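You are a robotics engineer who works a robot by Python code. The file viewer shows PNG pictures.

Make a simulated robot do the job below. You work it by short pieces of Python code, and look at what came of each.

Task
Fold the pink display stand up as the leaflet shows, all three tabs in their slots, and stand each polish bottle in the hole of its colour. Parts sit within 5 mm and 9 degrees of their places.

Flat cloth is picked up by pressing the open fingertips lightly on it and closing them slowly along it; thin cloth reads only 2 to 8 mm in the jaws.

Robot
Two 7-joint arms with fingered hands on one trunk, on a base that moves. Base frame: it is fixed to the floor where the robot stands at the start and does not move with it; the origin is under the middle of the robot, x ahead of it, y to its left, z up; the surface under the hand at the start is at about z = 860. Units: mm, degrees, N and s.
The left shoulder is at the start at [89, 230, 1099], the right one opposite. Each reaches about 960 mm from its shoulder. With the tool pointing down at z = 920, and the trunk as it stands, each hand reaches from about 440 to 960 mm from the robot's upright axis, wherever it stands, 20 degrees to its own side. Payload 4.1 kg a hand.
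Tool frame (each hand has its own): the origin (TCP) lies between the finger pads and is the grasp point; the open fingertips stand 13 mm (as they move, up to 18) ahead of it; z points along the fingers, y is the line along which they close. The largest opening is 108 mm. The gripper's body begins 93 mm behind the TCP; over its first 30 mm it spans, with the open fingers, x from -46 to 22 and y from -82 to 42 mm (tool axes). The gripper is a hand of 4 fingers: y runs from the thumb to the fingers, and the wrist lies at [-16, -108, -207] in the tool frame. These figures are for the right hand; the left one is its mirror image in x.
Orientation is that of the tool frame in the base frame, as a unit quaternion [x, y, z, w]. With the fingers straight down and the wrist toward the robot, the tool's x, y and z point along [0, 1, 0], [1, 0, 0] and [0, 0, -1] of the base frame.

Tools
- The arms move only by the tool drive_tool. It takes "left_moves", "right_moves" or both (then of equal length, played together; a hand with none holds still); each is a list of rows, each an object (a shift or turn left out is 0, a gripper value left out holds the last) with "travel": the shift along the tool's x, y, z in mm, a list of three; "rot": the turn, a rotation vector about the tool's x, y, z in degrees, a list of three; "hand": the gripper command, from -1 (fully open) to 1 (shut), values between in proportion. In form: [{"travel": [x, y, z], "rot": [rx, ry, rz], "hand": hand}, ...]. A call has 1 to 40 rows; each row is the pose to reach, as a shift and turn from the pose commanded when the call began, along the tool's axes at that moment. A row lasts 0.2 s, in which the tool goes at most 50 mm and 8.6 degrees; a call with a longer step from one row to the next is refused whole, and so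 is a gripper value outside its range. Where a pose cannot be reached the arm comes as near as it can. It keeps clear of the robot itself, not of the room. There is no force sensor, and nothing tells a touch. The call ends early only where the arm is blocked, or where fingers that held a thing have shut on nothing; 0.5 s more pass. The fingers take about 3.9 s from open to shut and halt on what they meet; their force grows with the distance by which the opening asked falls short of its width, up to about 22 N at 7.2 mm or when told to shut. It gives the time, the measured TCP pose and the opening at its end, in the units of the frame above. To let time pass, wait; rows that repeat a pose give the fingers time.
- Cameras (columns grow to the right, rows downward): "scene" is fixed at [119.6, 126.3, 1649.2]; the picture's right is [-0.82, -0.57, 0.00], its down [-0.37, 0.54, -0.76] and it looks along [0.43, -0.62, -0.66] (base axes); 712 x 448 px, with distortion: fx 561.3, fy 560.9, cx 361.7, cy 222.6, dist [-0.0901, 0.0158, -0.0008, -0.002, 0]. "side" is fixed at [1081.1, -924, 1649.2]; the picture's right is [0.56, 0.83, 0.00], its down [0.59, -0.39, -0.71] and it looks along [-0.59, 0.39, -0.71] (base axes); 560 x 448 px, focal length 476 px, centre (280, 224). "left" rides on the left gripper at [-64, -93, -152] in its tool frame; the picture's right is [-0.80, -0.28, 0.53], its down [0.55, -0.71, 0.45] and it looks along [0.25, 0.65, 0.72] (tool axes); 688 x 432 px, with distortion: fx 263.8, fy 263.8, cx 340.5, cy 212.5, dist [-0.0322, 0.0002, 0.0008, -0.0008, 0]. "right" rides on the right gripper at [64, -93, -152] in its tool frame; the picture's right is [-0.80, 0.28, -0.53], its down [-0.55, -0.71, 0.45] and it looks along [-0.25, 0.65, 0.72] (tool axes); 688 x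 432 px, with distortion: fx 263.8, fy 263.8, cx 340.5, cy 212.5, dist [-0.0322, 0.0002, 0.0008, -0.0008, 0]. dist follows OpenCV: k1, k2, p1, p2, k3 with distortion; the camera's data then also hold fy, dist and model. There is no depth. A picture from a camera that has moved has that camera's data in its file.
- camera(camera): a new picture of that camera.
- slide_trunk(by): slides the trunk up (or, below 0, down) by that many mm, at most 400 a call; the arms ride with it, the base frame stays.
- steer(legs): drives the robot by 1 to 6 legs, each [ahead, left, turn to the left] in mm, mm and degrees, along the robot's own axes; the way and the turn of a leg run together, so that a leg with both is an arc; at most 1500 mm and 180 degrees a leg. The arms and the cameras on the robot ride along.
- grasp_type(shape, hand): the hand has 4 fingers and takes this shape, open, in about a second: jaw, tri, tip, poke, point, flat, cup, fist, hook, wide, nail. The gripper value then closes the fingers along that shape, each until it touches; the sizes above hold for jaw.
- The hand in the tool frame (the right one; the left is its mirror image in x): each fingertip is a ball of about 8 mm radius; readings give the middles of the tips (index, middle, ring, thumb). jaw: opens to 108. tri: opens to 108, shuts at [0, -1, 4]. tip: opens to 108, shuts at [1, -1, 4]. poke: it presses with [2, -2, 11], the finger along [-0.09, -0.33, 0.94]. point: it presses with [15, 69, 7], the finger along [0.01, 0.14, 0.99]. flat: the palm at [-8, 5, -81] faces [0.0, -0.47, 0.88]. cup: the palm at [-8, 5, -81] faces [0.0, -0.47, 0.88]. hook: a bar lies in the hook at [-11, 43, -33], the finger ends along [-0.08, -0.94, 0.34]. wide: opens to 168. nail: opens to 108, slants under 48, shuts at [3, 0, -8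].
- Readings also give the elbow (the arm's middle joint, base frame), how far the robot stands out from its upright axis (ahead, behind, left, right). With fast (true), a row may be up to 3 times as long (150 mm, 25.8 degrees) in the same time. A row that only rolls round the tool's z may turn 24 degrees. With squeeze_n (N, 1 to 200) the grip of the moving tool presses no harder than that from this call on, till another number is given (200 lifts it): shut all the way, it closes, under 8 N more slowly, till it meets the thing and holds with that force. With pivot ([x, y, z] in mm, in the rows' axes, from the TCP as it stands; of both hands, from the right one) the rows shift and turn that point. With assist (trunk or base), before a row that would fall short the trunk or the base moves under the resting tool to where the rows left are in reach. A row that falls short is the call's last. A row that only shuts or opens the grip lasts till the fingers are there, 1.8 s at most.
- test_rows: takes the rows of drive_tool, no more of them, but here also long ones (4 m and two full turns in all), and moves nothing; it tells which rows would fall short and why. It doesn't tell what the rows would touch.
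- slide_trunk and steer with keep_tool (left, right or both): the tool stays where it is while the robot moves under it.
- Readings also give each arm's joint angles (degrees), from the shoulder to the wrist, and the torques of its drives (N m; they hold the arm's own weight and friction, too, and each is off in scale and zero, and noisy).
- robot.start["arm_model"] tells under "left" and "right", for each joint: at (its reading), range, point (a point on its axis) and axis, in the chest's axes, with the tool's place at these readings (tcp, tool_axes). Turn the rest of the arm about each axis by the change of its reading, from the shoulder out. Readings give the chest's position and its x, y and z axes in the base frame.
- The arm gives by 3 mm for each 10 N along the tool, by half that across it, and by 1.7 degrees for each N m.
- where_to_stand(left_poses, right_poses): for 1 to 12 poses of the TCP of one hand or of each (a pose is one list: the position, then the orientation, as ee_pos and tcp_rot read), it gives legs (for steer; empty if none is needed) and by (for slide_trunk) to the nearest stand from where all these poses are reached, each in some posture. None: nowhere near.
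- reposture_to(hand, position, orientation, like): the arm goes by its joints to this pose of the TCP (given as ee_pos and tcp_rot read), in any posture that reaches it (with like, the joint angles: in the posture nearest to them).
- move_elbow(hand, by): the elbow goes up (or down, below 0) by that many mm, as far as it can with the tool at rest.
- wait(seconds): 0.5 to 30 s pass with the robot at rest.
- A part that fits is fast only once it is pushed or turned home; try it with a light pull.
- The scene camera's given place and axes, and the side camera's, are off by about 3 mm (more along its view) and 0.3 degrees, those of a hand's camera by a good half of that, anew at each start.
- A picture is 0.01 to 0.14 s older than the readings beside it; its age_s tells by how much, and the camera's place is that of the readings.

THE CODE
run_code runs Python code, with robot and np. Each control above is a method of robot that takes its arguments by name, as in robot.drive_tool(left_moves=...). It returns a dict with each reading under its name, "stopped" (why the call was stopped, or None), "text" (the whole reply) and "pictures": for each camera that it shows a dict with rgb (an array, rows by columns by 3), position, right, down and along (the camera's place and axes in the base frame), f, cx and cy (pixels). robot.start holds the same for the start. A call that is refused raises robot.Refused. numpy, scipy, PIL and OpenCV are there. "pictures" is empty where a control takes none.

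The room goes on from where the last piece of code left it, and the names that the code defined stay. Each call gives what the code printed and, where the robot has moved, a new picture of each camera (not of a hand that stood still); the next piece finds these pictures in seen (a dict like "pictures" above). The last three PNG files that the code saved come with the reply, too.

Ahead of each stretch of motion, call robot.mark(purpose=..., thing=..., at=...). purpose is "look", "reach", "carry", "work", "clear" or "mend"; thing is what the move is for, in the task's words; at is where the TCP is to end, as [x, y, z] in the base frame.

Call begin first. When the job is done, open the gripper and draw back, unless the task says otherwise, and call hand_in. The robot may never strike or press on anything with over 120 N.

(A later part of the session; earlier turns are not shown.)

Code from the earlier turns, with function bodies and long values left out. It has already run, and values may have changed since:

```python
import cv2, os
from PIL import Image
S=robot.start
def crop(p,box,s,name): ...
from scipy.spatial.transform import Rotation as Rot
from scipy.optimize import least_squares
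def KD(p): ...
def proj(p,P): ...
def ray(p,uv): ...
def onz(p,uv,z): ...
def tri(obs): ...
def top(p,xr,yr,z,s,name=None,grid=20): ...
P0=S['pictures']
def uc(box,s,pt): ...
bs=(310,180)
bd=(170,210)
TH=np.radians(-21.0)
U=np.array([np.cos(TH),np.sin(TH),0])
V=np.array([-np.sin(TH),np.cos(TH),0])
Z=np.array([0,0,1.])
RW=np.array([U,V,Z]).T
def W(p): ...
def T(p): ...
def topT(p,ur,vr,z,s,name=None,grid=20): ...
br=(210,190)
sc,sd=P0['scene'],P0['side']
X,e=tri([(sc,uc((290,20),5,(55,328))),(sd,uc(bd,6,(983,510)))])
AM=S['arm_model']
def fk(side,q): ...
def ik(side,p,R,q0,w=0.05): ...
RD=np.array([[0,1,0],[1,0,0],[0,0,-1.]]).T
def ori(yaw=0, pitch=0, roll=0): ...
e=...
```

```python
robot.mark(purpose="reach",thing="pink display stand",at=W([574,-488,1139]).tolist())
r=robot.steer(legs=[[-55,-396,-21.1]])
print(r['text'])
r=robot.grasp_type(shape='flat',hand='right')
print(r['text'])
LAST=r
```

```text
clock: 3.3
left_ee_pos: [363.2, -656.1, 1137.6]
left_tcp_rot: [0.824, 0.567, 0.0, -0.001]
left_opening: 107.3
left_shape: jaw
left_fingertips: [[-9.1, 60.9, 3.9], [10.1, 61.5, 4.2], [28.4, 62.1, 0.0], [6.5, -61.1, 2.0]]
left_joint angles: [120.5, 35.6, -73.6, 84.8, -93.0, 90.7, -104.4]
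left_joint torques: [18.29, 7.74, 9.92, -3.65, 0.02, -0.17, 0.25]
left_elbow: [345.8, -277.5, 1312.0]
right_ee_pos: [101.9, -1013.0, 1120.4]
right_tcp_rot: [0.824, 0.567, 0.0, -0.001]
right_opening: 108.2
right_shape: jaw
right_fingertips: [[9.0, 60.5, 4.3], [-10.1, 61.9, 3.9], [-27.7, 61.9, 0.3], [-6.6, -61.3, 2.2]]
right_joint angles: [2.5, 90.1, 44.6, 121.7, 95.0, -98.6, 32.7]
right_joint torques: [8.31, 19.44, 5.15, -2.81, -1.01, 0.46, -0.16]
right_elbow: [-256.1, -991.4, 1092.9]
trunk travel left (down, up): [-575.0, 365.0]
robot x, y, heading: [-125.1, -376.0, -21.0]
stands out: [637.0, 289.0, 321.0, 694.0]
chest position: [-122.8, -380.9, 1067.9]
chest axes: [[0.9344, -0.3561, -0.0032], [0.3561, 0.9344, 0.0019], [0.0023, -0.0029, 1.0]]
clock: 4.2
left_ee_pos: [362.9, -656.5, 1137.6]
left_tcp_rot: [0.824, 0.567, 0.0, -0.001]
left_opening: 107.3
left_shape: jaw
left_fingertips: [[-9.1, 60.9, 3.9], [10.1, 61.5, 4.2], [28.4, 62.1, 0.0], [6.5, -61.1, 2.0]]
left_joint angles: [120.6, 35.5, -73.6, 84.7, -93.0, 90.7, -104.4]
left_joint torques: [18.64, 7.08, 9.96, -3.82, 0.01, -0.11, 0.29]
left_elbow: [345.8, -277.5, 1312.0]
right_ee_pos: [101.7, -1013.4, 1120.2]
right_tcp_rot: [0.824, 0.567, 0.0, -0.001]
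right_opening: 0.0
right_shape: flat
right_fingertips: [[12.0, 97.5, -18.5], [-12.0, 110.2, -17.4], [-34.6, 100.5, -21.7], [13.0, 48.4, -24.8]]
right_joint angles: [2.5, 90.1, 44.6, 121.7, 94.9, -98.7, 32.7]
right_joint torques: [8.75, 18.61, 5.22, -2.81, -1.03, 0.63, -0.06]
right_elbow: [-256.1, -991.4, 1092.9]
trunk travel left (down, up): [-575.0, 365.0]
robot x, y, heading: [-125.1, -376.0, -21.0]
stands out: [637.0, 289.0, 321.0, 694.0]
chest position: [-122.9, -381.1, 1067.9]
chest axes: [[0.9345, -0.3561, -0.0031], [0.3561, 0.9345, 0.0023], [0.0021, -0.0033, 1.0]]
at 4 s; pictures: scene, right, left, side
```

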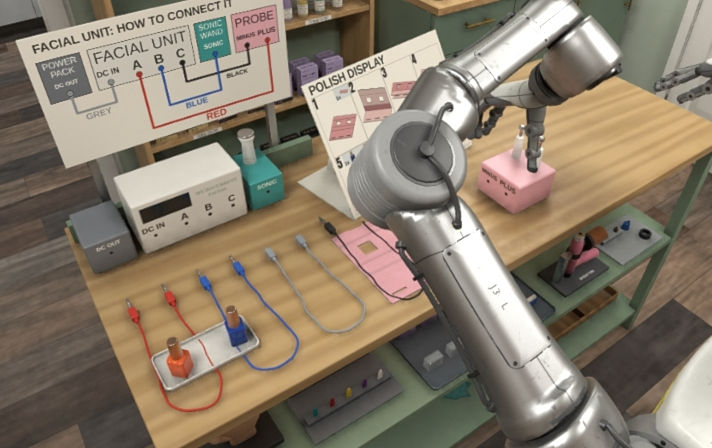

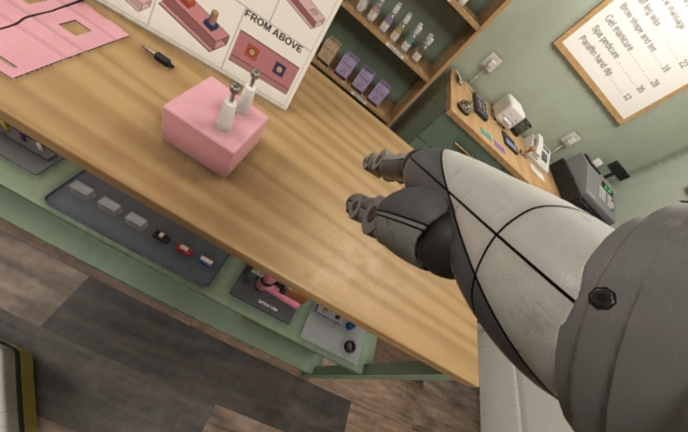

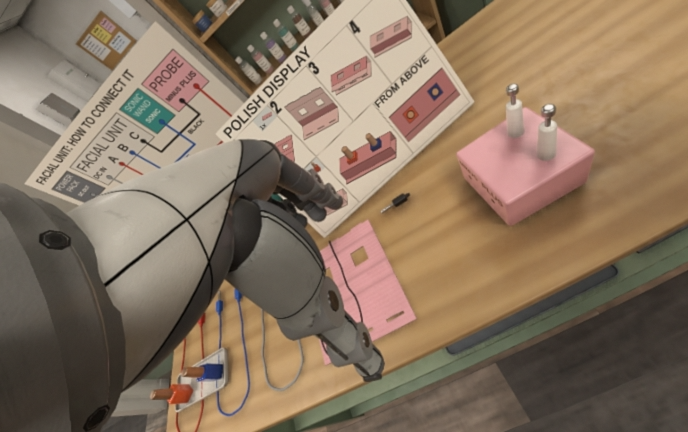

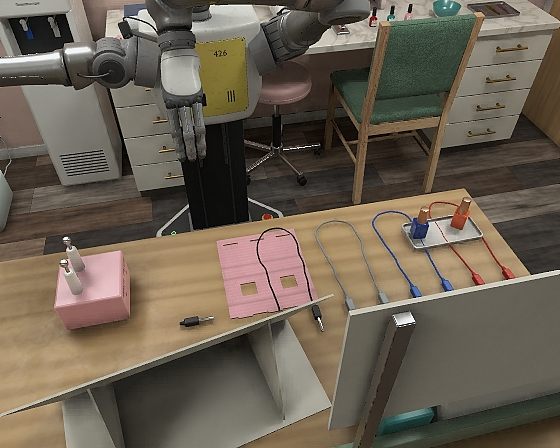

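```python
P1=dict(seen)
A=W([836.5,-343,860]);B=W([909.7,-750,860]);C_=W([979,-317.5,1125.5])
def planeview(p,A,B,C,s,name):
    nx=int(np.linalg.norm(B-A)*s);ny=int(np.linalg.norm(C-A)*s)
    a,b=np.meshgrid(np.linspace(-.03,1.03,nx),np.linspace(1.03,-.03,ny))
    uv=proj(p,A+a[...,None]*(B-A)+b[...,None]*(C-A)).astype(np.float32)
    Image.fromarray(cv2.remap(p['rgb'],uv[...,0],uv[...,1],cv2.INTER_CUBIC)).save(name)
planeview(P1['left'],A,B,C_,2.6,'a.png')
topT(P1['left'],(540,860),(-560,-240),862.5,3.5,'b.png')
crop(P1['right'],(330,130,450,250),8,'c.png')
```

```text
at 4 s; pictures: a.png, b.png, c.png
```

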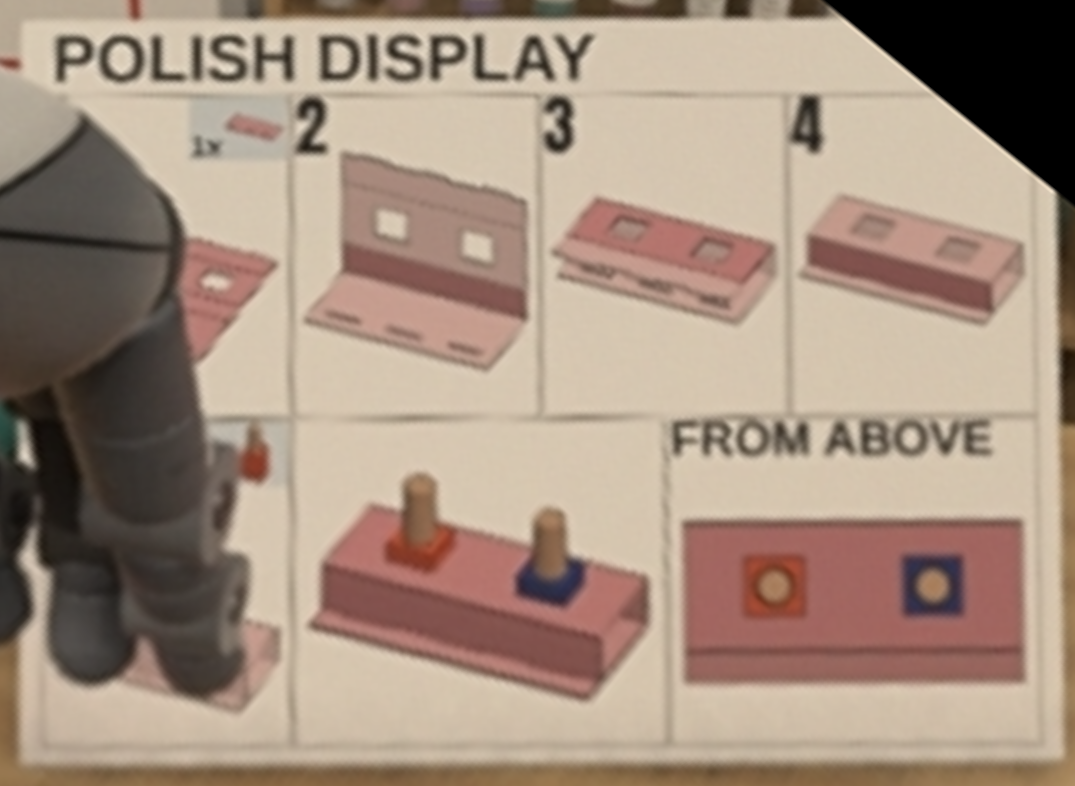

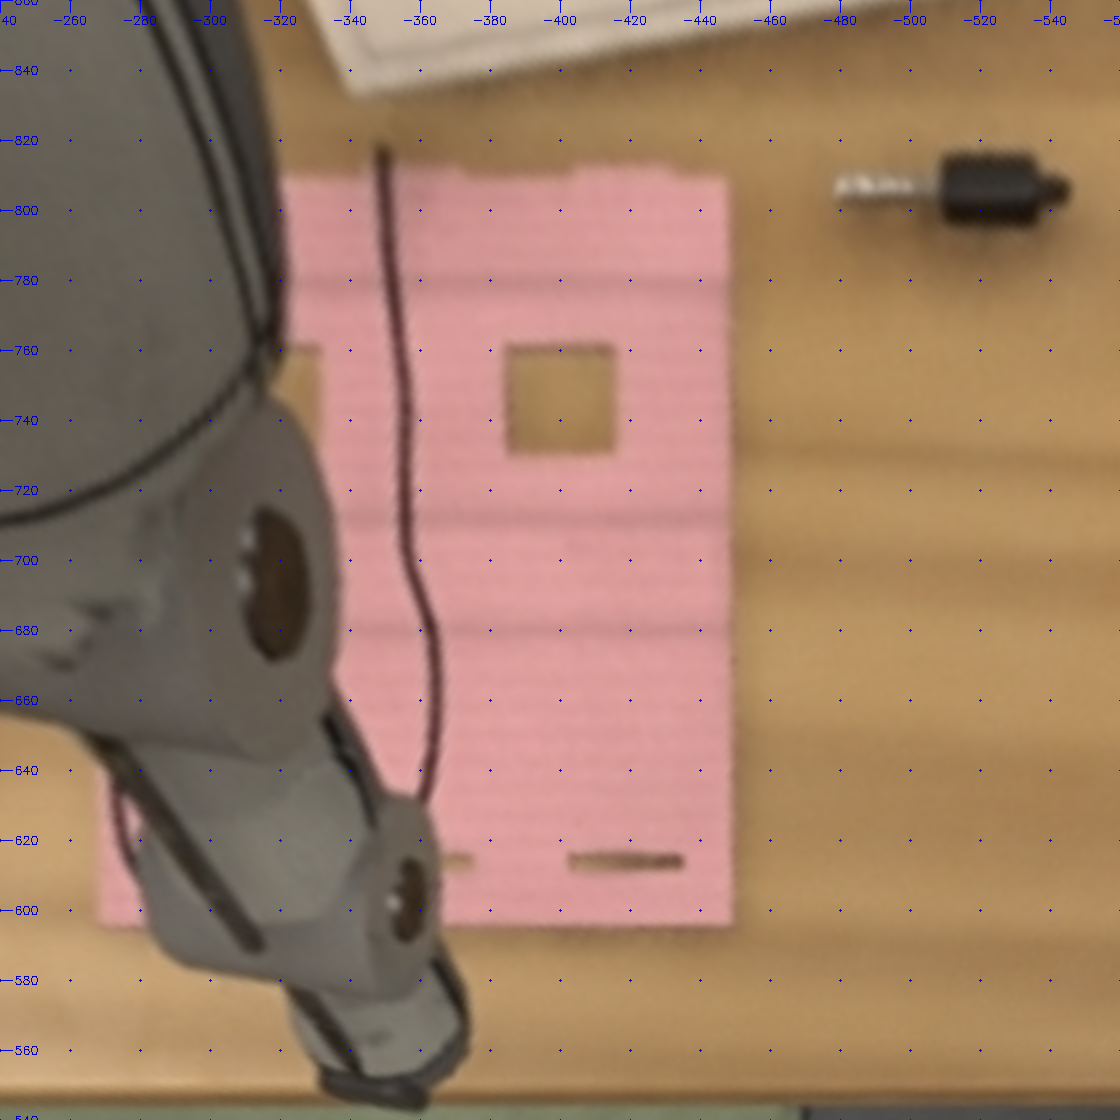

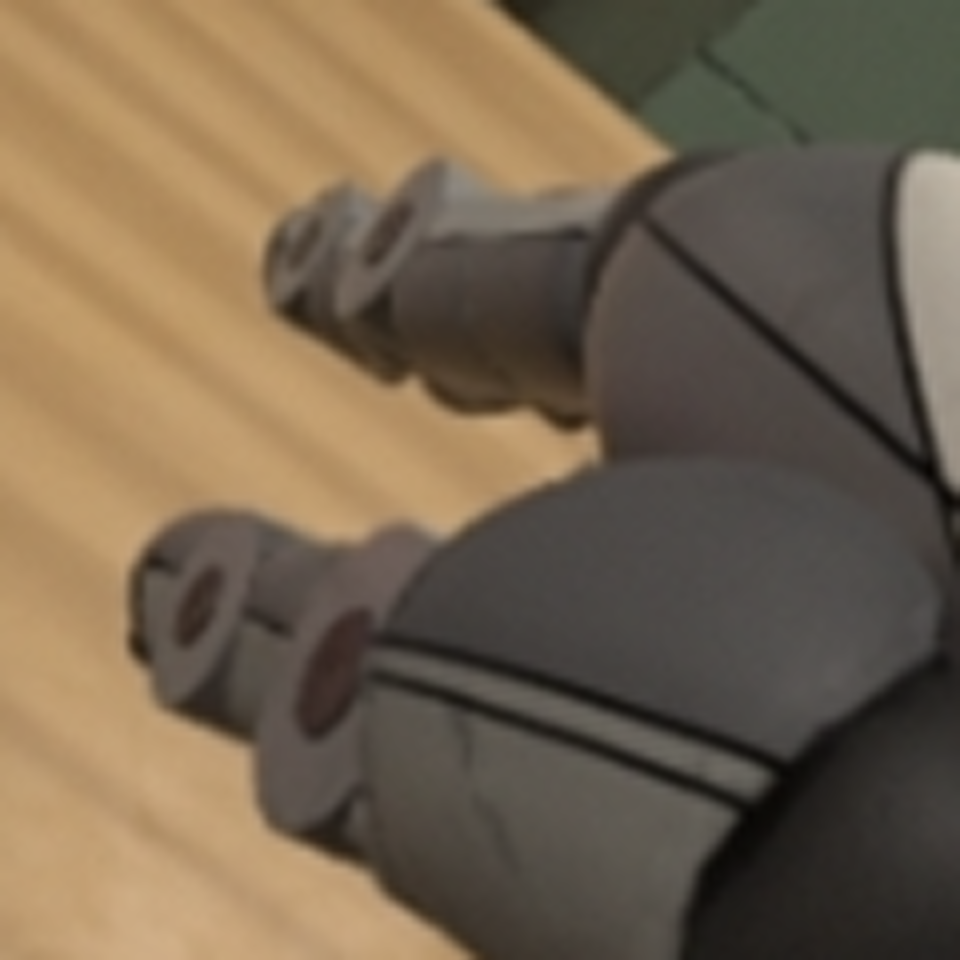

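```python
def vis(p,P):
    K,D,R,C=KD(p);uv=proj(p,P);h,w=p['rgb'].shape[:2]
    return (P-C)@R[2]>50 and 8<uv[0]<w-8 and 8<uv[1]<h-8
def match(ref,p,c,half=14,z=862.2,sr=10,s=4):
    a=topT(ref,(c[0]-half,c[0]+half),(c[1]-half,c[1]+half),z,s,grid=0).astype(np.float32)
    b=topT(p,(c[0]-half-sr,c[0]+half+sr),(c[1]-half-sr,c[1]+half+sr),z,s,grid=0).astype(np.float32)
    a=cv2.GaussianBlur(a,(0,0),3);b=cv2.GaussianBlur(b,(0,0),3)
    m=cv2.matchTemplate(b,a,cv2.TM_CCOEFF_NORMED);_,mx,_,(x,y)=cv2.minMaxLoc(m)
    return np.array([c[0]-(y/s-sr),c[1]-(x/s-sr),z]),mx
feats={'nl':(600,-272,16),'nr':(602,-440,18),'fr':(806,-440,14),'fl':(800,-274,14),'hl':(747,-315,22),'hr':(747,-399,22),'sm':(610,-352,20),'ce':(810,-354,14)}
for n,b in {'gl':(492,-400),'bl':(542,-262),'rl':(588,-130)}.items():
    t=T([b[0],b[1],0]);feats[n]=(t[0]+8,t[1],38)
pics={'sc0':('scene',P0['scene']),'sd0':('side',P0['side']),'r0':('right',P0['right']),'l0':('left',P0['left']),'r1':('right',P1['right']),'l1':('left',P1['left'])}
OBS=[];PT={}
for n,(u,v,h) in feats.items():
    PT[n]=np.array([u,v,862.2])
    for k,(cam,p) in pics.items():
        if not vis(p,W([u,v,862])):continue
        X,m=match(P0['scene'],p,(u,v),h)
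        if m>0.8: OBS.append((k,n,proj(p,W(X))));print(n,k,(X-PT[n])[:2],round(m,2))
def sheet(items,name,r=14,s=10,cols=4):
    tiles=[]
    for lab,p,uv in items:
        x0,y0=int(round(uv[0]))-r,int(round(uv[1]))-r
        im=cv2.copyMakeBorder(p['rgb'],60,60,60,60,cv2.BORDER_CONSTANT)[y0+60:y0+60+2*r,x0+60:x0+60+2*r]
        im=cv2.resize(im,None,fx=s,fy=s,interpolation=cv2.INTER_CUBIC)
        c=((np.array(uv)-[x0,y0]+.5)*s-.5).round().astype(int)
        cv2.drawMarker(im,(int(c[0]),int(c[1])),(0,255,0),cv2.MARKER_CROSS,10,1);cv2.putText(im,lab,(3,14),0,0.5,(255,255,0),1);tiles.append(im)
    while len(tiles)%cols:tiles.append(tiles[0]*0)
    Image.fromarray(np.vstack([np.hstack(tiles[i:i+cols]) for i in range(0,len(tiles),cols)])).save(name)
man=[('sc0','capR',(172,341)),('sd0','capR',(467.5,200)),('r0','capR',(115,45)),('l0','capR',(421.5,224)),
     ('sc0','capB',(230,309)),('sd0','capB',(424.5,209)),('r0','capB',(163.5,97)),('l0','capB',(499.5,198.5)),
     ('sd0','pb1',(66,240)),('r1','pb1',(235,88)),('l1','pb1',(549,110)),('sd0','pb2',(63,263)),('r1','pb2',(255,74)),('l1','pb2',(513,90))]
sheet([(k+n,pics[k][1],uv) for k,n,uv in man],'a.png')
```

```text
nl sc0 [0. 0.] 1.0
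nl r0 [-1.  -6.5] 0.93
nr sc0 [0. 0.] 1.0
nr sd0 [-7.75 -6.25] 0.87
nr l1 [-2.75 -0.5 ] 0.93
fr sc0 [0. 0.] 1.0
fr sd0 [-7.75 -6.5 ] 0.87
fr r1 [ -4.75 -10.  ] 0.95
fr l1 [-0.75 -0.75] 0.99
fl sc0 [0. 0.] 1.0
fl r0 [ 0.5  -5.75] 0.97
hl sc0 [0. 0.] 1.0
hl sd0 [-7.5  -5.25] 0.85
hl r0 [ 0. -6.] 0.98
hr sc0 [0. 0.] 1.0
hr sd0 [-7.75 -5.5 ] 0.86
hr r1 [ -5.25 -10.  ] 0.91
hr l1 [-1.5  -0.25] 0.97
sm sc0 [0. 0.] 1.0
sm sd0 [-7.   -5.75] 0.9
sm r0 [-0.75 -6.25] 0.97
ce sc0 [0. 0.] 1.0
ce r0 [-0.5  -5.75] 0.99
ce l1 [-1.    1.25] 0.96
gl sc0 [0. 0.] 1.0
gl r0 [ 1.5  -9.75] 0.83
bl sc0 [0. 0.] 1.0
bl sd0 [-3. -7.] 0.8
bl r0 [ 1.5  -7.75] 0.93
bl l0 [ 0.75 -1.  ] 0.96
bl l1 [-0.5 -1. ] 0.84
rl sc0 [0. 0.] 1.0
rl r0 [ 2.5  -9.25] 0.94
rl l0 [ 1.25 -1.  ] 0.97
at 4 s; pictures: a.png
```

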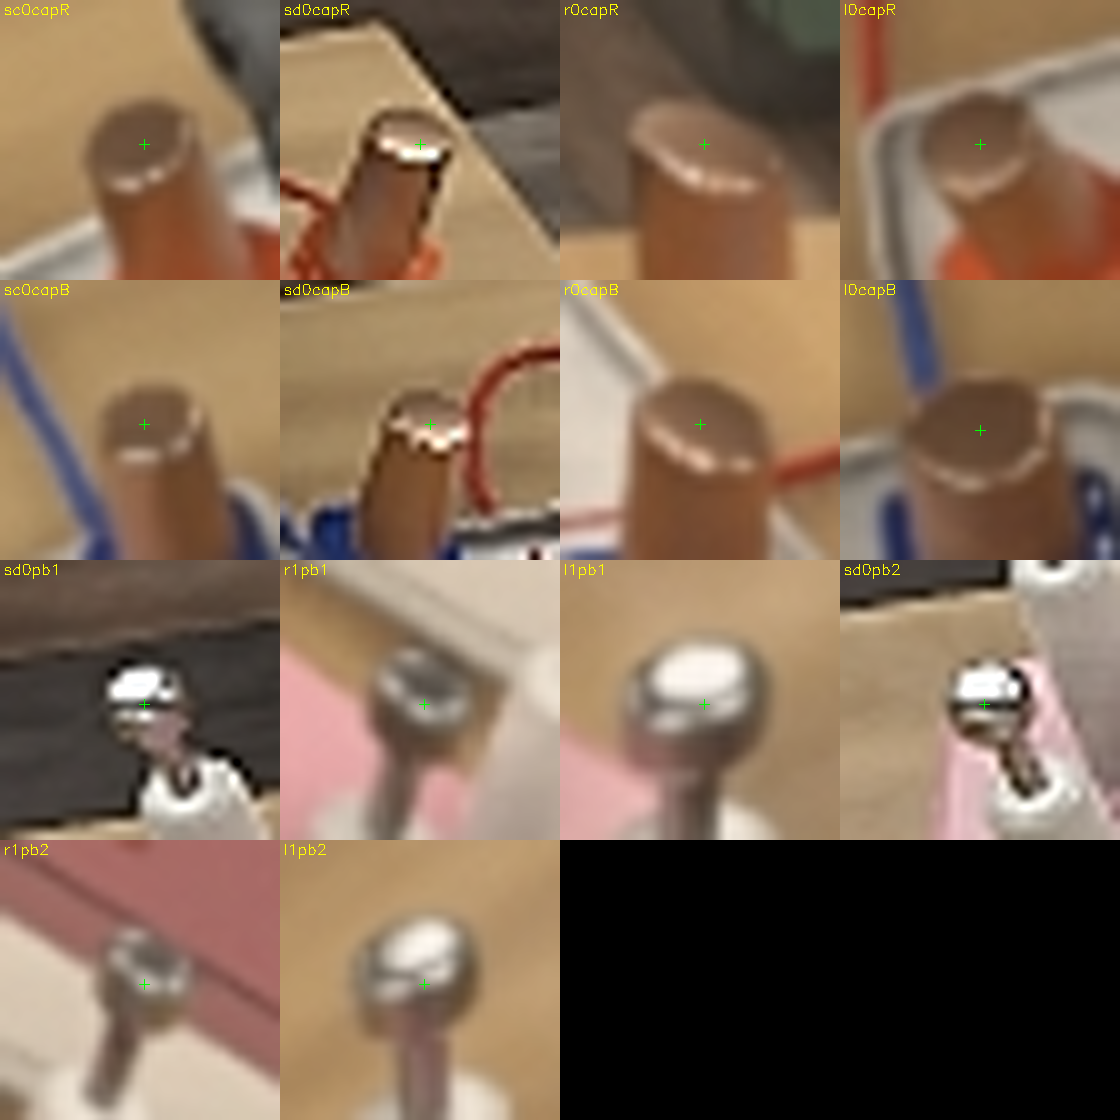

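```python
man=[('sc0','capR',(171.7,341)),('sd0','capR',(466.6,199.3)),('r0','capR',(115.2,45)),('l0','capR',(421.3,224)),
     ('sc0','capB',(230.7,309)),('sd0','capB',(424.2,208.7)),('r0','capB',(163.8,97)),('l0','capB',(499.4,198.7)),
     ('sd0','pb1',(66.2,240)),('r1','pb1',(234.8,87.8)),('l1','pb1',(548.1,110.1)),('sd0','pb2',(63.5,262.8)),('r1','pb2',(255,73.6)),('l1','pb2',(512.2,89.6))]
OBS=[o for o in OBS if not(o[0]=='r1')]
for n in ['fr','hr']:
    X,m=match(P0['scene'],P1['right'],feats[n][:2],feats[n][2],sr=16);OBS.append(('r1',n,proj(P1['right'],W(X))));print(X-PT[n],m)
OBS+=[(k,n,np.array(uv,float)) for k,n,uv in man]
PLANE=set(feats)
for n in ['capR','capB','pb1','pb2']:
    PT[n]=T(tri([(pics[k][1],uv) for k,m,uv in OBS if m==n])[0])
def corr(p,d):
    K,D,R,C=KD(p);R2=Rot.from_rotvec(np.radians(d[3:6])).as_matrix()@R
    q=dict(p);q['position']=C+d[:3]@R;q['right'],q['down'],q['along']=R2;return q
CAM=['scene','side','left','right'];CAL={c:np.zeros(6) for c in CAM}
def bundle():
    names=list(PT);ks=[k for k in pics if pics[k][0] in('left','right')]
    def unpack(x):
        cal={c:x[6*i:6*i+6] for i,c in enumerate(CAM)};o=24
        pp={k:x[o+6*i:o+6*i+6] for i,k in enumerate(ks)};o+=6*len(ks)
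        pts={n:x[o+3*i:o+3*i+3] for i,n in enumerate(names)}
        return cal,pp,pts,x[-1]
    def f(x):
        cal,pp,pts,zp=unpack(x);res=[]
        Q={k:corr(p,cal[c]+pp.get(k,0)) for k,(c,p) in pics.items()}
        for k,n,uv in OBS: res+=list((proj(Q[k],W(pts[n]))-uv)/0.3)
        for c in CAM: res+=list(cal[c]/(np.array([2.5,2.5,4,.25,.25,.25])*(1 if c in('scene','side') else .6)))
        for k in ks: res+=list(pp[k]/np.array([.4,.4,.4,.05,.05,.05]))
        for n in names:
            if n in PLANE: res.append((pts[n][2]-zp)/.4)
        res.append((zp-862.2)/3)
        return np.array(res)
    x0=np.r_[np.concatenate([CAL[c] for c in CAM]),np.zeros(6*len(ks)),np.concatenate([PT[n] for n in names]),862.2]
    r=least_squares(f,x0,loss='soft_l1');cal,pp,pts,zp=unpack(r.x)
    CAL.update(cal);PT.update(pts)
    print('rms px',np.sqrt(np.mean(r.fun[:2*len(OBS)]**2))*.3,'plane',zp)
    for c in CAM:print(c,cal[c])
    for k in ks:print(k,pp[k])
    for n in names:print(n,pts[n],(pts[n][:2]-feats[n][:2]) if n in feats else '')
bundle()
def cc(c,p=None): return corr((p if p is not None else robot.camera(camera=c)['pictures'][c]),CAL[c])
topT(cc('scene',P0['scene']),(540,860),(-680,-240),862.3,2.6,'a.png')
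```

```text
[ -4.75 -10.25   0.  ] 0.9550573825836182
[ -5.25 -11.     0.  ] 0.9183008074760437
rms px 0.19417907516747965 plane 861.7604337408444
scene [ 1.31 -2.89 -0.42  0.21 -0.15 -0.2 ]
side [ 1.17 -0.04 -2.05  0.09 -0.15  0.18]
left [ 0.88  0.09  0.59  0.13 -0.21 -0.13]
right [-1.06 -0.59 -0.69 -0.03  0.45 -0.2 ]
r0 [-0.01 -0.13 -0.01 -0.    0.   -0.01]
l0 [ 0.06  0.07 -0.1   0.   -0.01 -0.02]
r1 [-0.05  0.08 -0.01  0.    0.02 -0.01]
l1 [-0.01 -0.07  0.12  0.01 -0.    0.  ]
nl [ 596.18 -274.33  861.79] [-3.82 -2.33]
nr [ 597.56 -441.96  861.77] [-4.44 -1.96]
fr [ 801.6  -442.71  861.83] [-4.4  -2.71]
fl [ 796.36 -276.04  861.87] [-3.64 -2.04]
hl [ 742.91 -316.87  862.05] [-4.09 -1.87]
hr [ 742.62 -401.24  861.77] [-4.38 -2.24]
sm [ 606.16 -354.14  861.8 ] [-3.84 -2.14]
ce [ 805.45 -355.55  861.92] [-4.55 -1.55]
gl [ 609.37 -201.97  861.44] [-1.3  -4.85]
bl [606.57 -52.95 861.51] [-1.32 -2.59]
rl [603.16  86.73 861.53] [-0.37 -2.63]
capR [669.99 104.87 944.92] 
capB [678.16   0.49 944.58] 
pb1 [ 678.04 -720.95 1013.98] 
pb2 [ 733.91 -720.8  1013.51]
at 4 s; pictures: a.png
```

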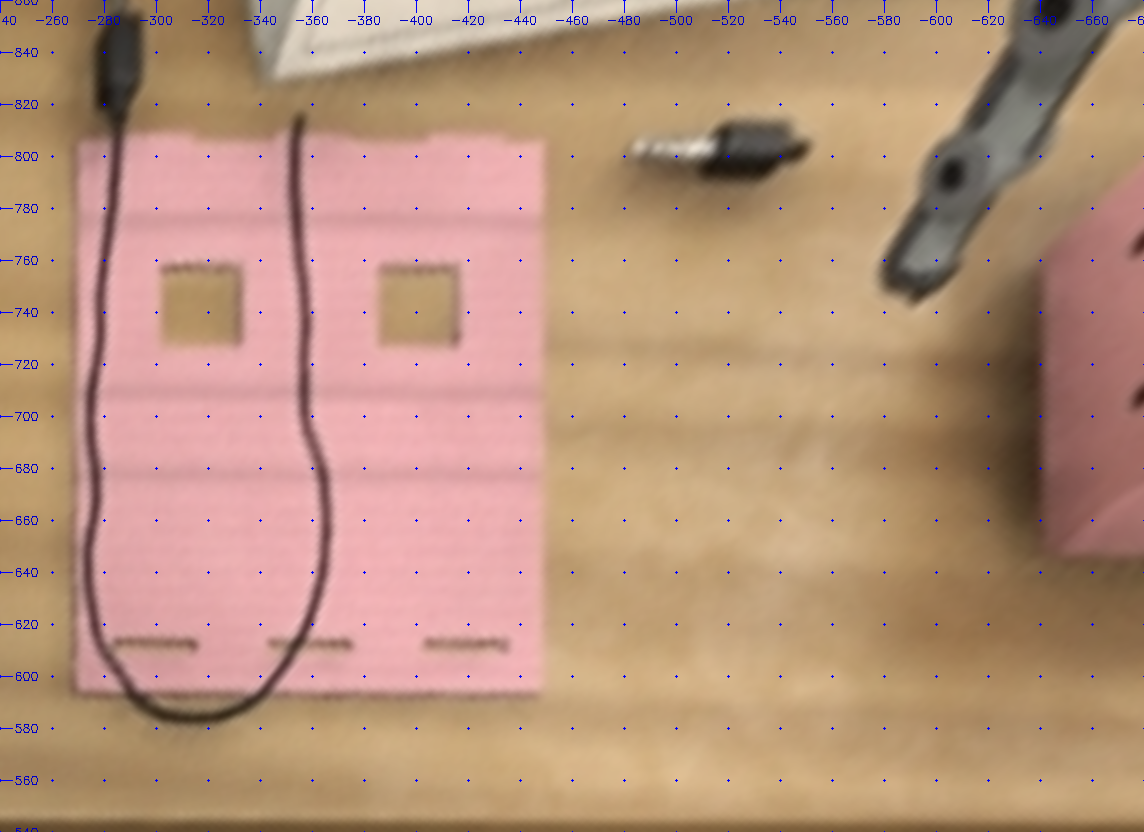

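```python
def meas(r,s): return T(r[s+'_ee_pos']),RW.T@Rot.from_quat(r[s+'_tcp_rot']).as_matrix()
CMD={s:meas(LAST,s) for s in('left','right')}
def tips(r,s):
    p,R=meas(r,s);return p+np.array(r[s+'_fingertips'])@R.T
def show(r,sides=('left','right')):
    print('t',r['clock'],'stopped',r['stopped'])
    for s in sides:
        p,R=meas(r,s)
        print(s,'tcp',p,'err',p-CMD[s][0],'rot err',np.degrees(Rot.from_matrix(R@CMD[s][1].T).as_rotvec()),'open',r[s+'_opening'])
        print('  tips tool',r[s+'_fingertips']);print('  tips',tips(r,s).round(1).tolist())
        print('  q',r[s+'_joint angles'],'tau',r[s+'_joint torques'],'elbow',T(r[s+'_elbow']).round())
def rows_of(s,poses):
    p0,R0=CMD[s];out=[]
    for ps in poses:
        d={'travel':(R0.T@(np.array(ps[0])-p0)).round(3).tolist(),'rot':np.degrees(Rot.from_matrix(R0.T@ps[1]).as_rotvec()).round(3).tolist()}
        if len(ps)>2 and ps[2] is not None:d['hand']=float(np.clip(ps[2],-1,1))
        out.append(d)
    return out
def go(left=None,right=None,test=False,**kw):
    global LAST
    a={};n=max(len(left or []),len(right or []));L={}
    for s,ps in(('left',left),('right',right)):
        if ps: L[s]=list(ps)+[ps[-1]]*(n-len(ps));a[s+'_moves']=rows_of(s,L[s])
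    if test: r=robot.test_rows(**a);print(r['text'][:900]);return r
    r=robot.drive_tool(**a,**kw);LAST=r
    for s in L: CMD[s]=(np.array(L[s][-1][0],float),L[s][-1][1]) if not r['stopped'] else meas(r,s)
    show(r,tuple(L));return r
def bez(P,t):
    P=[np.array(p,float) for p in P]
    while len(P)>1:P=[a*(1-t)+b*t for a,b in zip(P,P[1:])]
    return P[0]
def slerp(R0,R1,t): return Rot.from_rotvec(Rot.from_matrix(R1@R0.T).as_rotvec()*t).as_matrix()@R0
def curve(start,pts,R1,n,off=(0,0,0),hand=None,rot_end=1.0,ease=True):
    # the tool point 'off' follows a Bezier curve at an eased pace
    p0,R0=start[:2];off=np.array(off,float);P=[p0+R0@off]+list(pts)
    tt=np.linspace(0,1,200);Q=np.array([bez(P,t) for t in tt]);sl=np.r_[0,np.cumsum(np.linalg.norm(np.diff(Q,axis=0),axis=1))]+tt*1e-6
    out=[]
    for i in range(1,n+1):
        x=i/n;e=(0.35*x+0.65*(3*x*x-2*x**3)) if ease else x
        R=slerp(R0,R1,min(1,e/rot_end));out.append((bez(P,np.interp(e*sl[-1],sl,tt))-R@off,R,hand))
    return out
def hv(o): return 1-2*o/108
MID=np.array([-12,110.2,-17.4])
RH=ori(55,-5,-5)
print((np.array(LAST['right_fingertips'])-MID)@RH.T)
pr=curve(CMD['right'],[(560,-640,1080),(667,-438,980),(667,-438,880)],RH,20,off=MID,rot_end=.85)
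pl=curve(CMD['left'],[(690,-470,1120),(735,-470,1010)],ori(0,0),20,hand=hv(46))
go(pl,pr,test=True)
```

```text
[[-26.97   3.33   0.11]
 [  0.     0.     0.  ]
 [ 12.91 -20.17   7.07]
 [-55.98 -35.41  10.56]]
every row is in reach
left fingertips at the last pose, as now bent (base frame): [[571.0, -731.0, 1007.0], [578.0, -714.0, 1007.0], [585.0, -697.0, 1011.0], [463.0, -673.0, 1009.0]]
right fingertips at the last pose, as now bent (base frame): [[442.0, -632.0, 882.0], [465.0, -646.0, 881.0], [472.0, -668.0, 889.0], [401.0, -658.0, 892.0]]
at 4 s; pictures: scene, side
```

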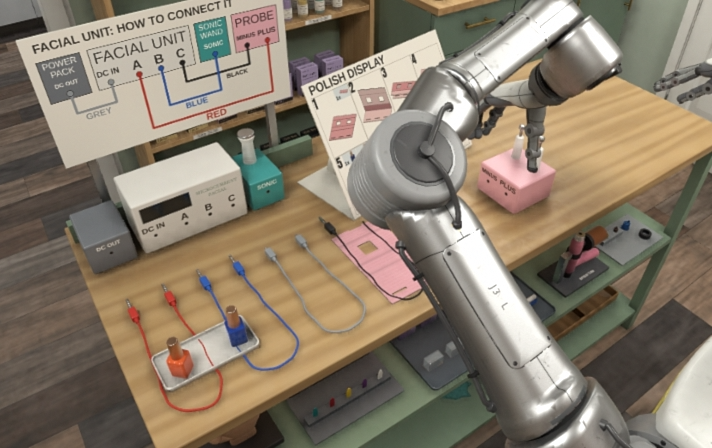

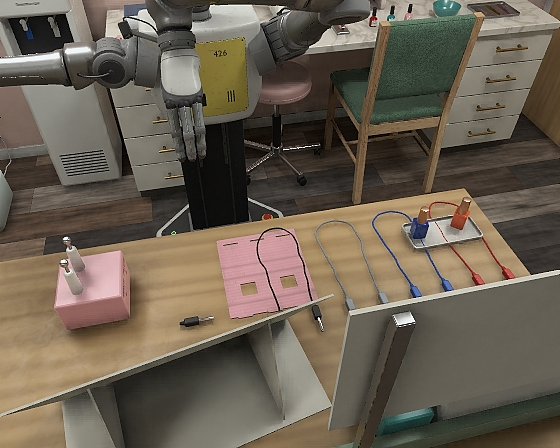

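```python
robot.mark(purpose="reach",thing="pink display stand",at=W(pr[-1][0]).tolist())
r=robot.grasp_type(shape='nail',hand='left');print(r['left_fingertips'],r['left_opening'])
r=go(pl,pr)
```

```text
[[0.0, 60.6, 3.3], [10.2, -3.0, -44.9], [27.0, -7.5, -55.8], [6.5, -61.1, 2.0]] 100.6
t 11.0 stopped None
left tcp [ 734.22 -467.53 1011.1 ] err [-0.78  2.47  1.1 ] rot err [0.06 0.09 0.06] open 46.4
  tips tool [[-0.2, 29.0, -7.8], [10.3, -3.9, -51.2], [27.1, -7.9, -59.8], [2.5, -30.7, -8.5]]
  tips [[763.2, -467.7, 1018.9], [730.4, -457.3, 1062.3], [726.4, -440.5, 1070.9], [703.5, -465.1, 1019.7]]
  q [107.2, 28.8, -79.9, 65.5, -102.7, 75.6, -118.1] tau [23.73, 7.85, 10.31, -2.33, 0.26, -0.27, 0.23] elbow [ 473. -156. 1222.]
right tcp [ 592.96 -520.9   872.  ] err [-1.61  2.35  0.71] rot err [0.12 0.11 0.13] open 0.0
  tips tool [[11.8, 101.7, -21.8], [-10.8, 114.7, -21.1], [-35.4, 105.2, -25.5], [14.2, 54.2, -30.0]]
  tips [[640.7, -428.5, 883.8], [666.7, -430.7, 883.9], [681.4, -451.8, 891.2], [611.5, -465.0, 895.9]]
  q [54.9, 53.2, -44.2, 127.9, 66.9, -79.5, 21.0] tau [21.1, 8.64, 7.1, 0.83, -0.97, 0.52, -0.05] elbow [ 385. -880.  977.]
at 11 s; pictures: scene, right, left, side
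```

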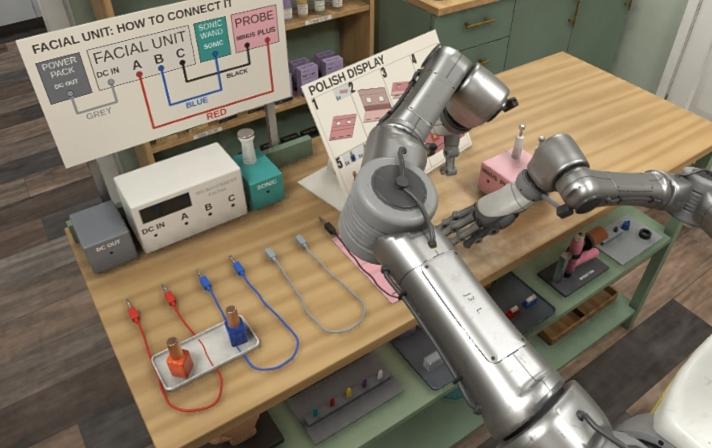

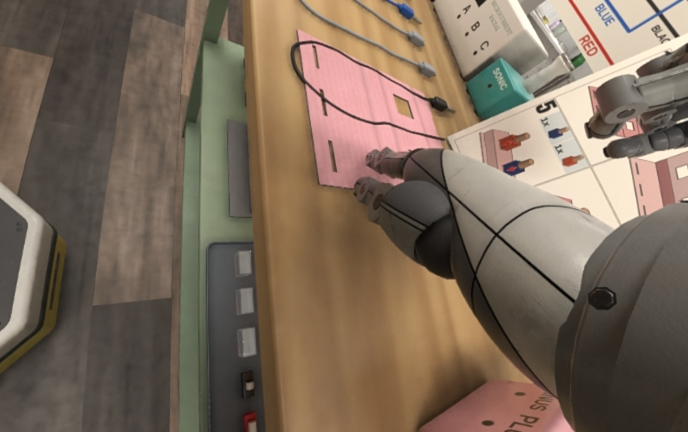

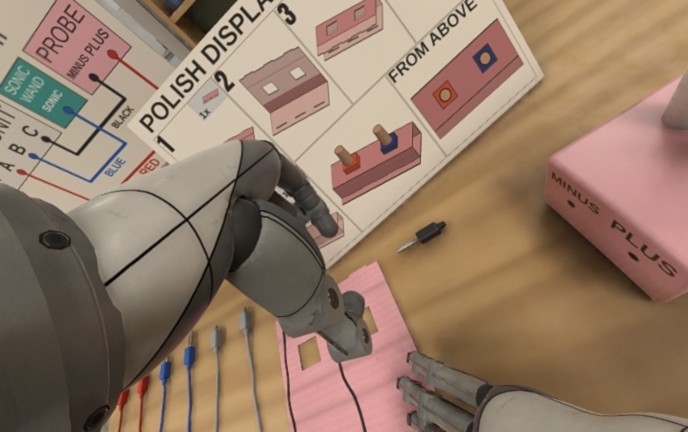

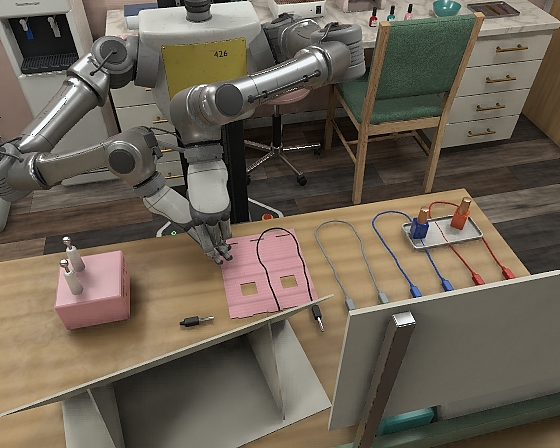

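```python
P2=dict(seen);R2=LAST
for s in CMD: CMD[s]=(meas(LAST,s)[0],CMD[s][1])
pics['r2']=('right',P2['right']);pics['l2']=('left',P2['left'])
def match2(ref,p,n,sr=12):
    c=feats[n];X,m=match(ref,p,c[:2],c[2],sr=sr);return X,m
for k,ns in(('r2',['nl','nr','hl','sm','fl']),('l2',['hl','fr'])):
    for n in ns:
        X,m=match2(P0['scene'],pics[k][1],n);print(k,n,X[:2]-feats[n][:2],round(m,2))
        if m>.8:OBS.append((k,n,proj(pics[k][1],W(X))))
bundle()
a=topT(cc('right',P2['right']),(540,860),(-500,-240),862,2.4);b=topT(cc('left',P2['left']),(540,860),(-500,-240),862,2.4)
Image.fromarray(np.hstack([a,b])).save('a.png')
crop(P2['right'],(570,60,688,180),8,'b.png')
crop(P2['left'],(290,260,400,380),8,'c.png')
```

```text
r2 nl [-0.5  -4.25] 0.86
r2 nr [-0.5  -3.25] 0.88
r2 hl [ 0.75 -2.25] 0.87
r2 sm [-0.5 -3.5] 0.95
r2 fl [3. 0.] 0.81
l2 hl [-3.5  0.5] 0.85
l2 fr [-2.  -1.5] 0.97
rms px 0.19278769873166435 plane 861.8341420575417
scene [ 0.9  -2.79 -0.49  0.19 -0.13 -0.21]
side [ 1.08  0.22 -2.78  0.1  -0.18  0.19]
left [ 0.65 -0.24  1.27  0.1  -0.19 -0.11]
right [-1.35 -1.21 -0.55 -0.05  0.39 -0.21]
r0 [ 0.   -0.08  0.04  0.   -0.   -0.  ]
l0 [ 0.08  0.08 -0.13  0.   -0.02 -0.02]
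r1 [-0.03  0.1   0.    0.    0.01 -0.01]
l1 [-0.05 -0.09  0.05  0.01  0.01  0.01]
r2 [-0.04 -0.09 -0.06 -0.01  0.   -0.  ]
l2 [ 0.02 -0.    0.12 -0.01 -0.   -0.  ]
nl [ 596.95 -273.96  861.81] [-3.05 -1.96]
nr [ 598.55 -441.71  861.87] [-3.45 -1.71]
fr [ 802.8  -442.63  861.95] [-3.2  -2.63]
fl [ 796.91 -275.36  862.26] [-3.09 -1.36]
hl [ 743.47 -316.54  862.01] [-3.53 -1.54]
hr [ 743.64 -401.05  861.83] [-3.36 -2.05]
sm [ 606.82 -353.74  861.82] [-3.18 -1.74]
ce [ 806.4  -355.28  861.99] [-3.6  -1.28]
gl [ 610.08 -201.52  861.51] [-0.59 -4.41]
bl [607.41 -52.51 861.52] [-0.48 -2.15]
rl [603.98  87.14 861.58] [ 0.45 -2.21]
capR [670.75 105.31 944.96] 
capB [678.9    0.93 944.65] 
pb1 [ 678.94 -720.69 1014.07] 
pb2 [ 734.83 -720.55 1013.62]
at 11 s; pictures: a.png, b.png, c.png
```

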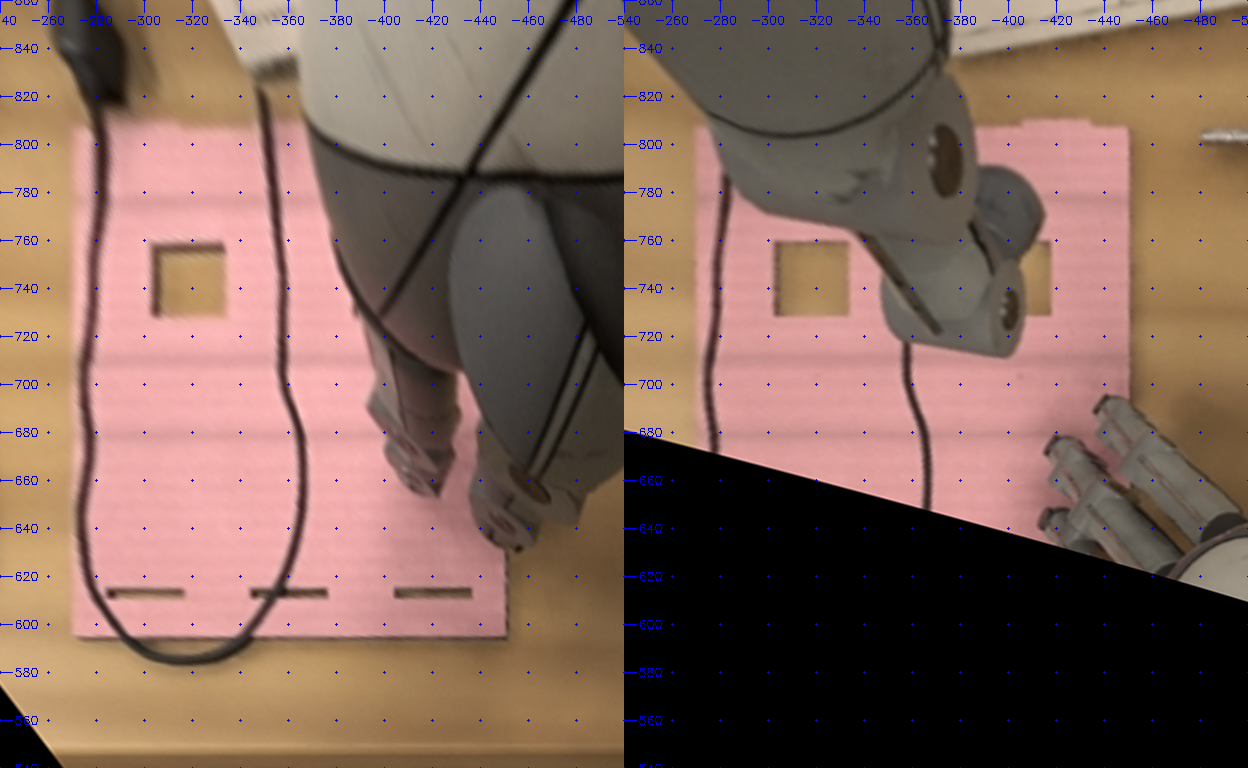

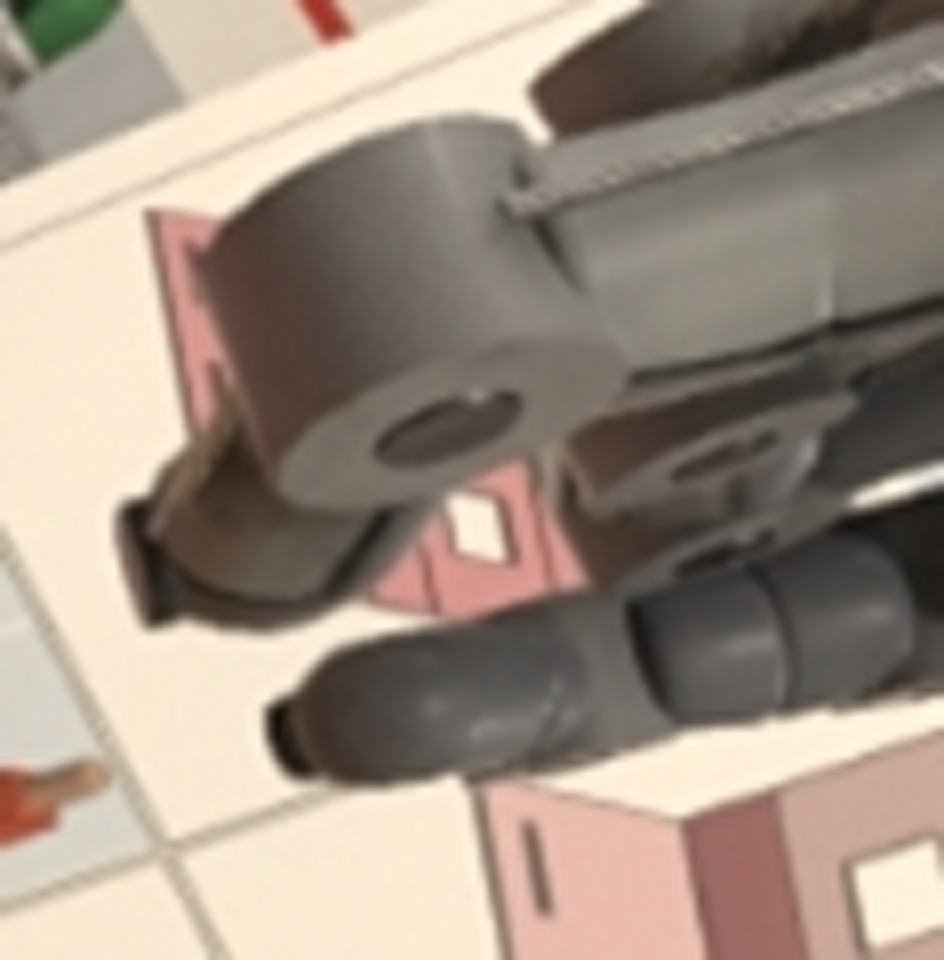

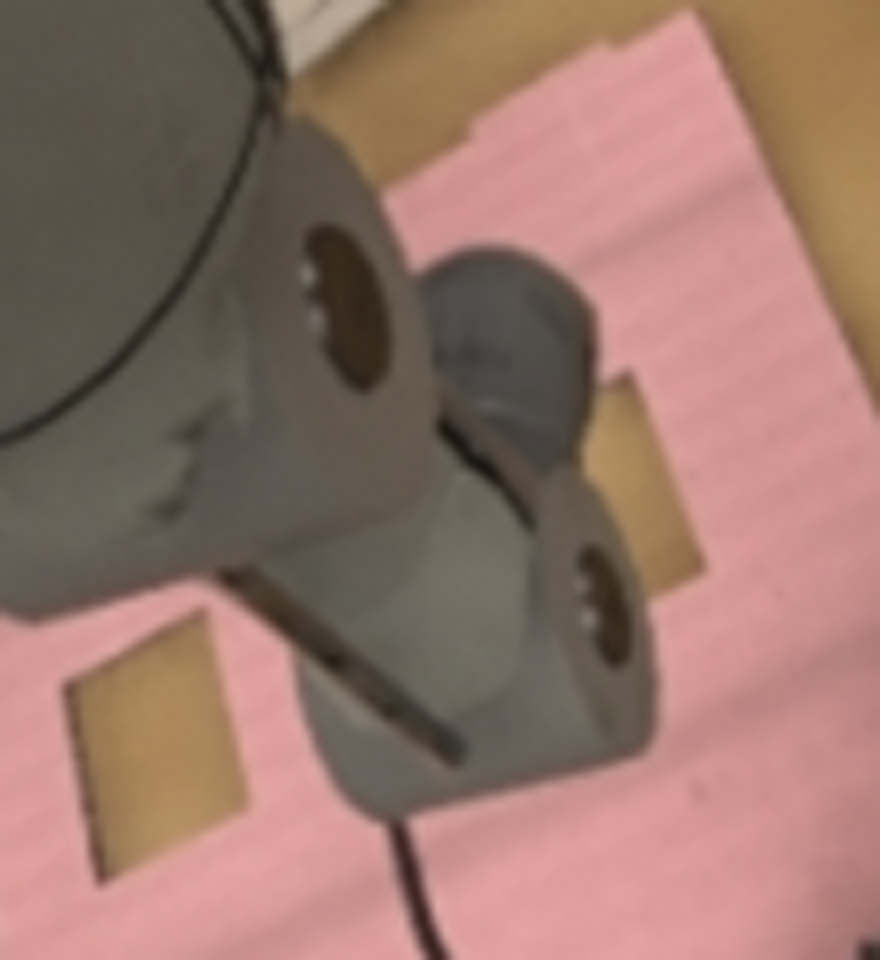

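```python
FT0=np.array(LAST['right_fingertips']);MID=FT0[1].copy()
RH=ori(52,-4.5,-5)
pr=curve(CMD['right'],[(667,-442.5,878),(667,-442.5,868)],RH,5,off=MID)
robot.mark(purpose="reach",thing="pink display stand",at=W(pr[-1][0]).tolist())
r=go(right=pr);print(np.array(r['right_fingertips'])-FT0)
```

```text
t 12.4 stopped None
right tcp [ 587.22 -529.96  855.  ] err [-1.29 -1.49 -0.11] rot err [0.31 0.03 0.03] open 0.0
  tips tool [[12.5, 100.6, -22.9], [-12.0, 115.4, -21.9], [-35.4, 105.2, -25.5], [14.2, 54.2, -30.0]]
  tips [[638.6, -440.7, 869.2], [667.0, -444.1, 869.2], [679.2, -466.0, 875.4], [608.7, -475.4, 879.6]]
  q [51.8, 54.0, -44.6, 129.6, 62.6, -78.4, 23.9] tau [19.45, 8.61, 6.89, 0.87, -1.03, 0.54, -0.12] elbow [ 373. -886.  964.]
[[ 0.7 -1.1 -1.1]
 [-1.2  0.7 -0.8]
 [ 0.   0.   0. ]
 [ 0.   0.   0. ]]
at 12 s; pictures: scene, right, side
```

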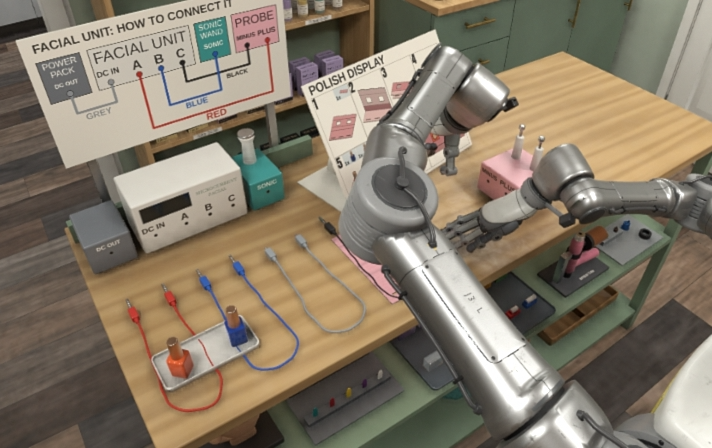

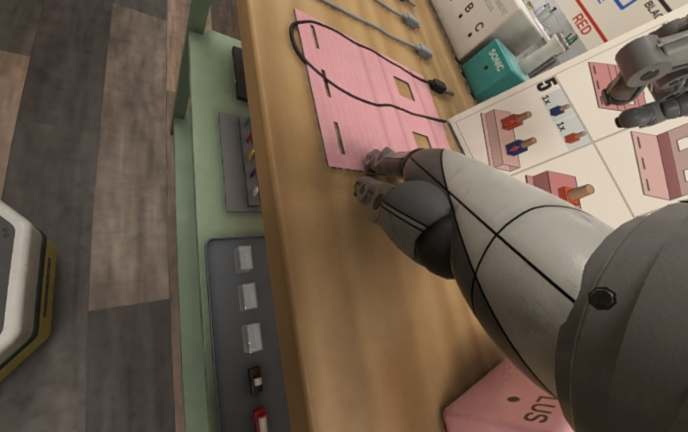

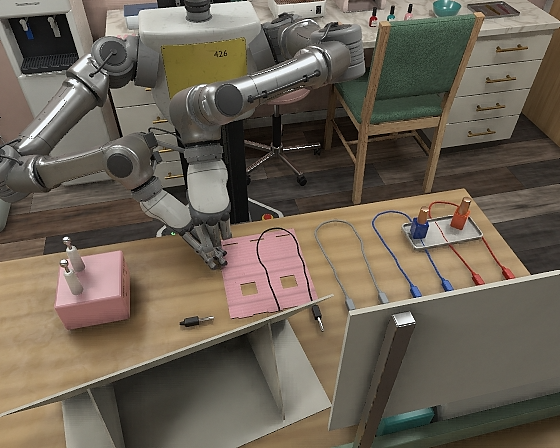

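```python
p,R=CMD['right']
pr=curve(CMD['right'],[p+[-14,0,-1.2],p+[-24,-6,-1.0]],R,6)
robot.mark(purpose="carry",thing="pink display stand",at=W(pr[-1][0]).tolist())
r=go(right=pr);print(np.array(r['right_fingertips'])-FT0)
def tops(ur=(540,860),vr=(-600,-240),z=862,s=1.9,name='a.png'):
    Image.fromarray(np.hstack([topT(cc(c),ur,vr,z,s,grid=20) for c in('right','left')])).save(name)
tops(vr=(-500,-240),s=2.4)
```

```text
t 14.1 stopped None
right tcp [ 564.55 -534.8   854.8 ] err [ 0.04 -0.33  0.69] rot err [ 0.41 -0.11 -0.06] open 0.0
  tips tool [[11.9, 101.8, -23.4], [-11.1, 116.0, -20.0], [-35.4, 105.2, -25.5], [14.2, 54.2, -30.0]]
  tips [[617.2, -445.1, 869.8], [644.2, -448.3, 867.3], [656.6, -471.0, 875.6], [586.0, -480.3, 879.5]]
  q [49.9, 55.9, -43.9, 134.2, 62.1, -78.9, 26.1] tau [18.54, 8.66, 5.39, 1.25, -0.8, 0.38, -0.1] elbow [ 360. -899.  964.]
[[ 0.1  0.1 -1.6]
 [-0.3  1.3  1.1]
 [ 0.   0.   0. ]
 [ 0.   0.   0. ]]
at 14 s; pictures: scene, right, side, a.png
```

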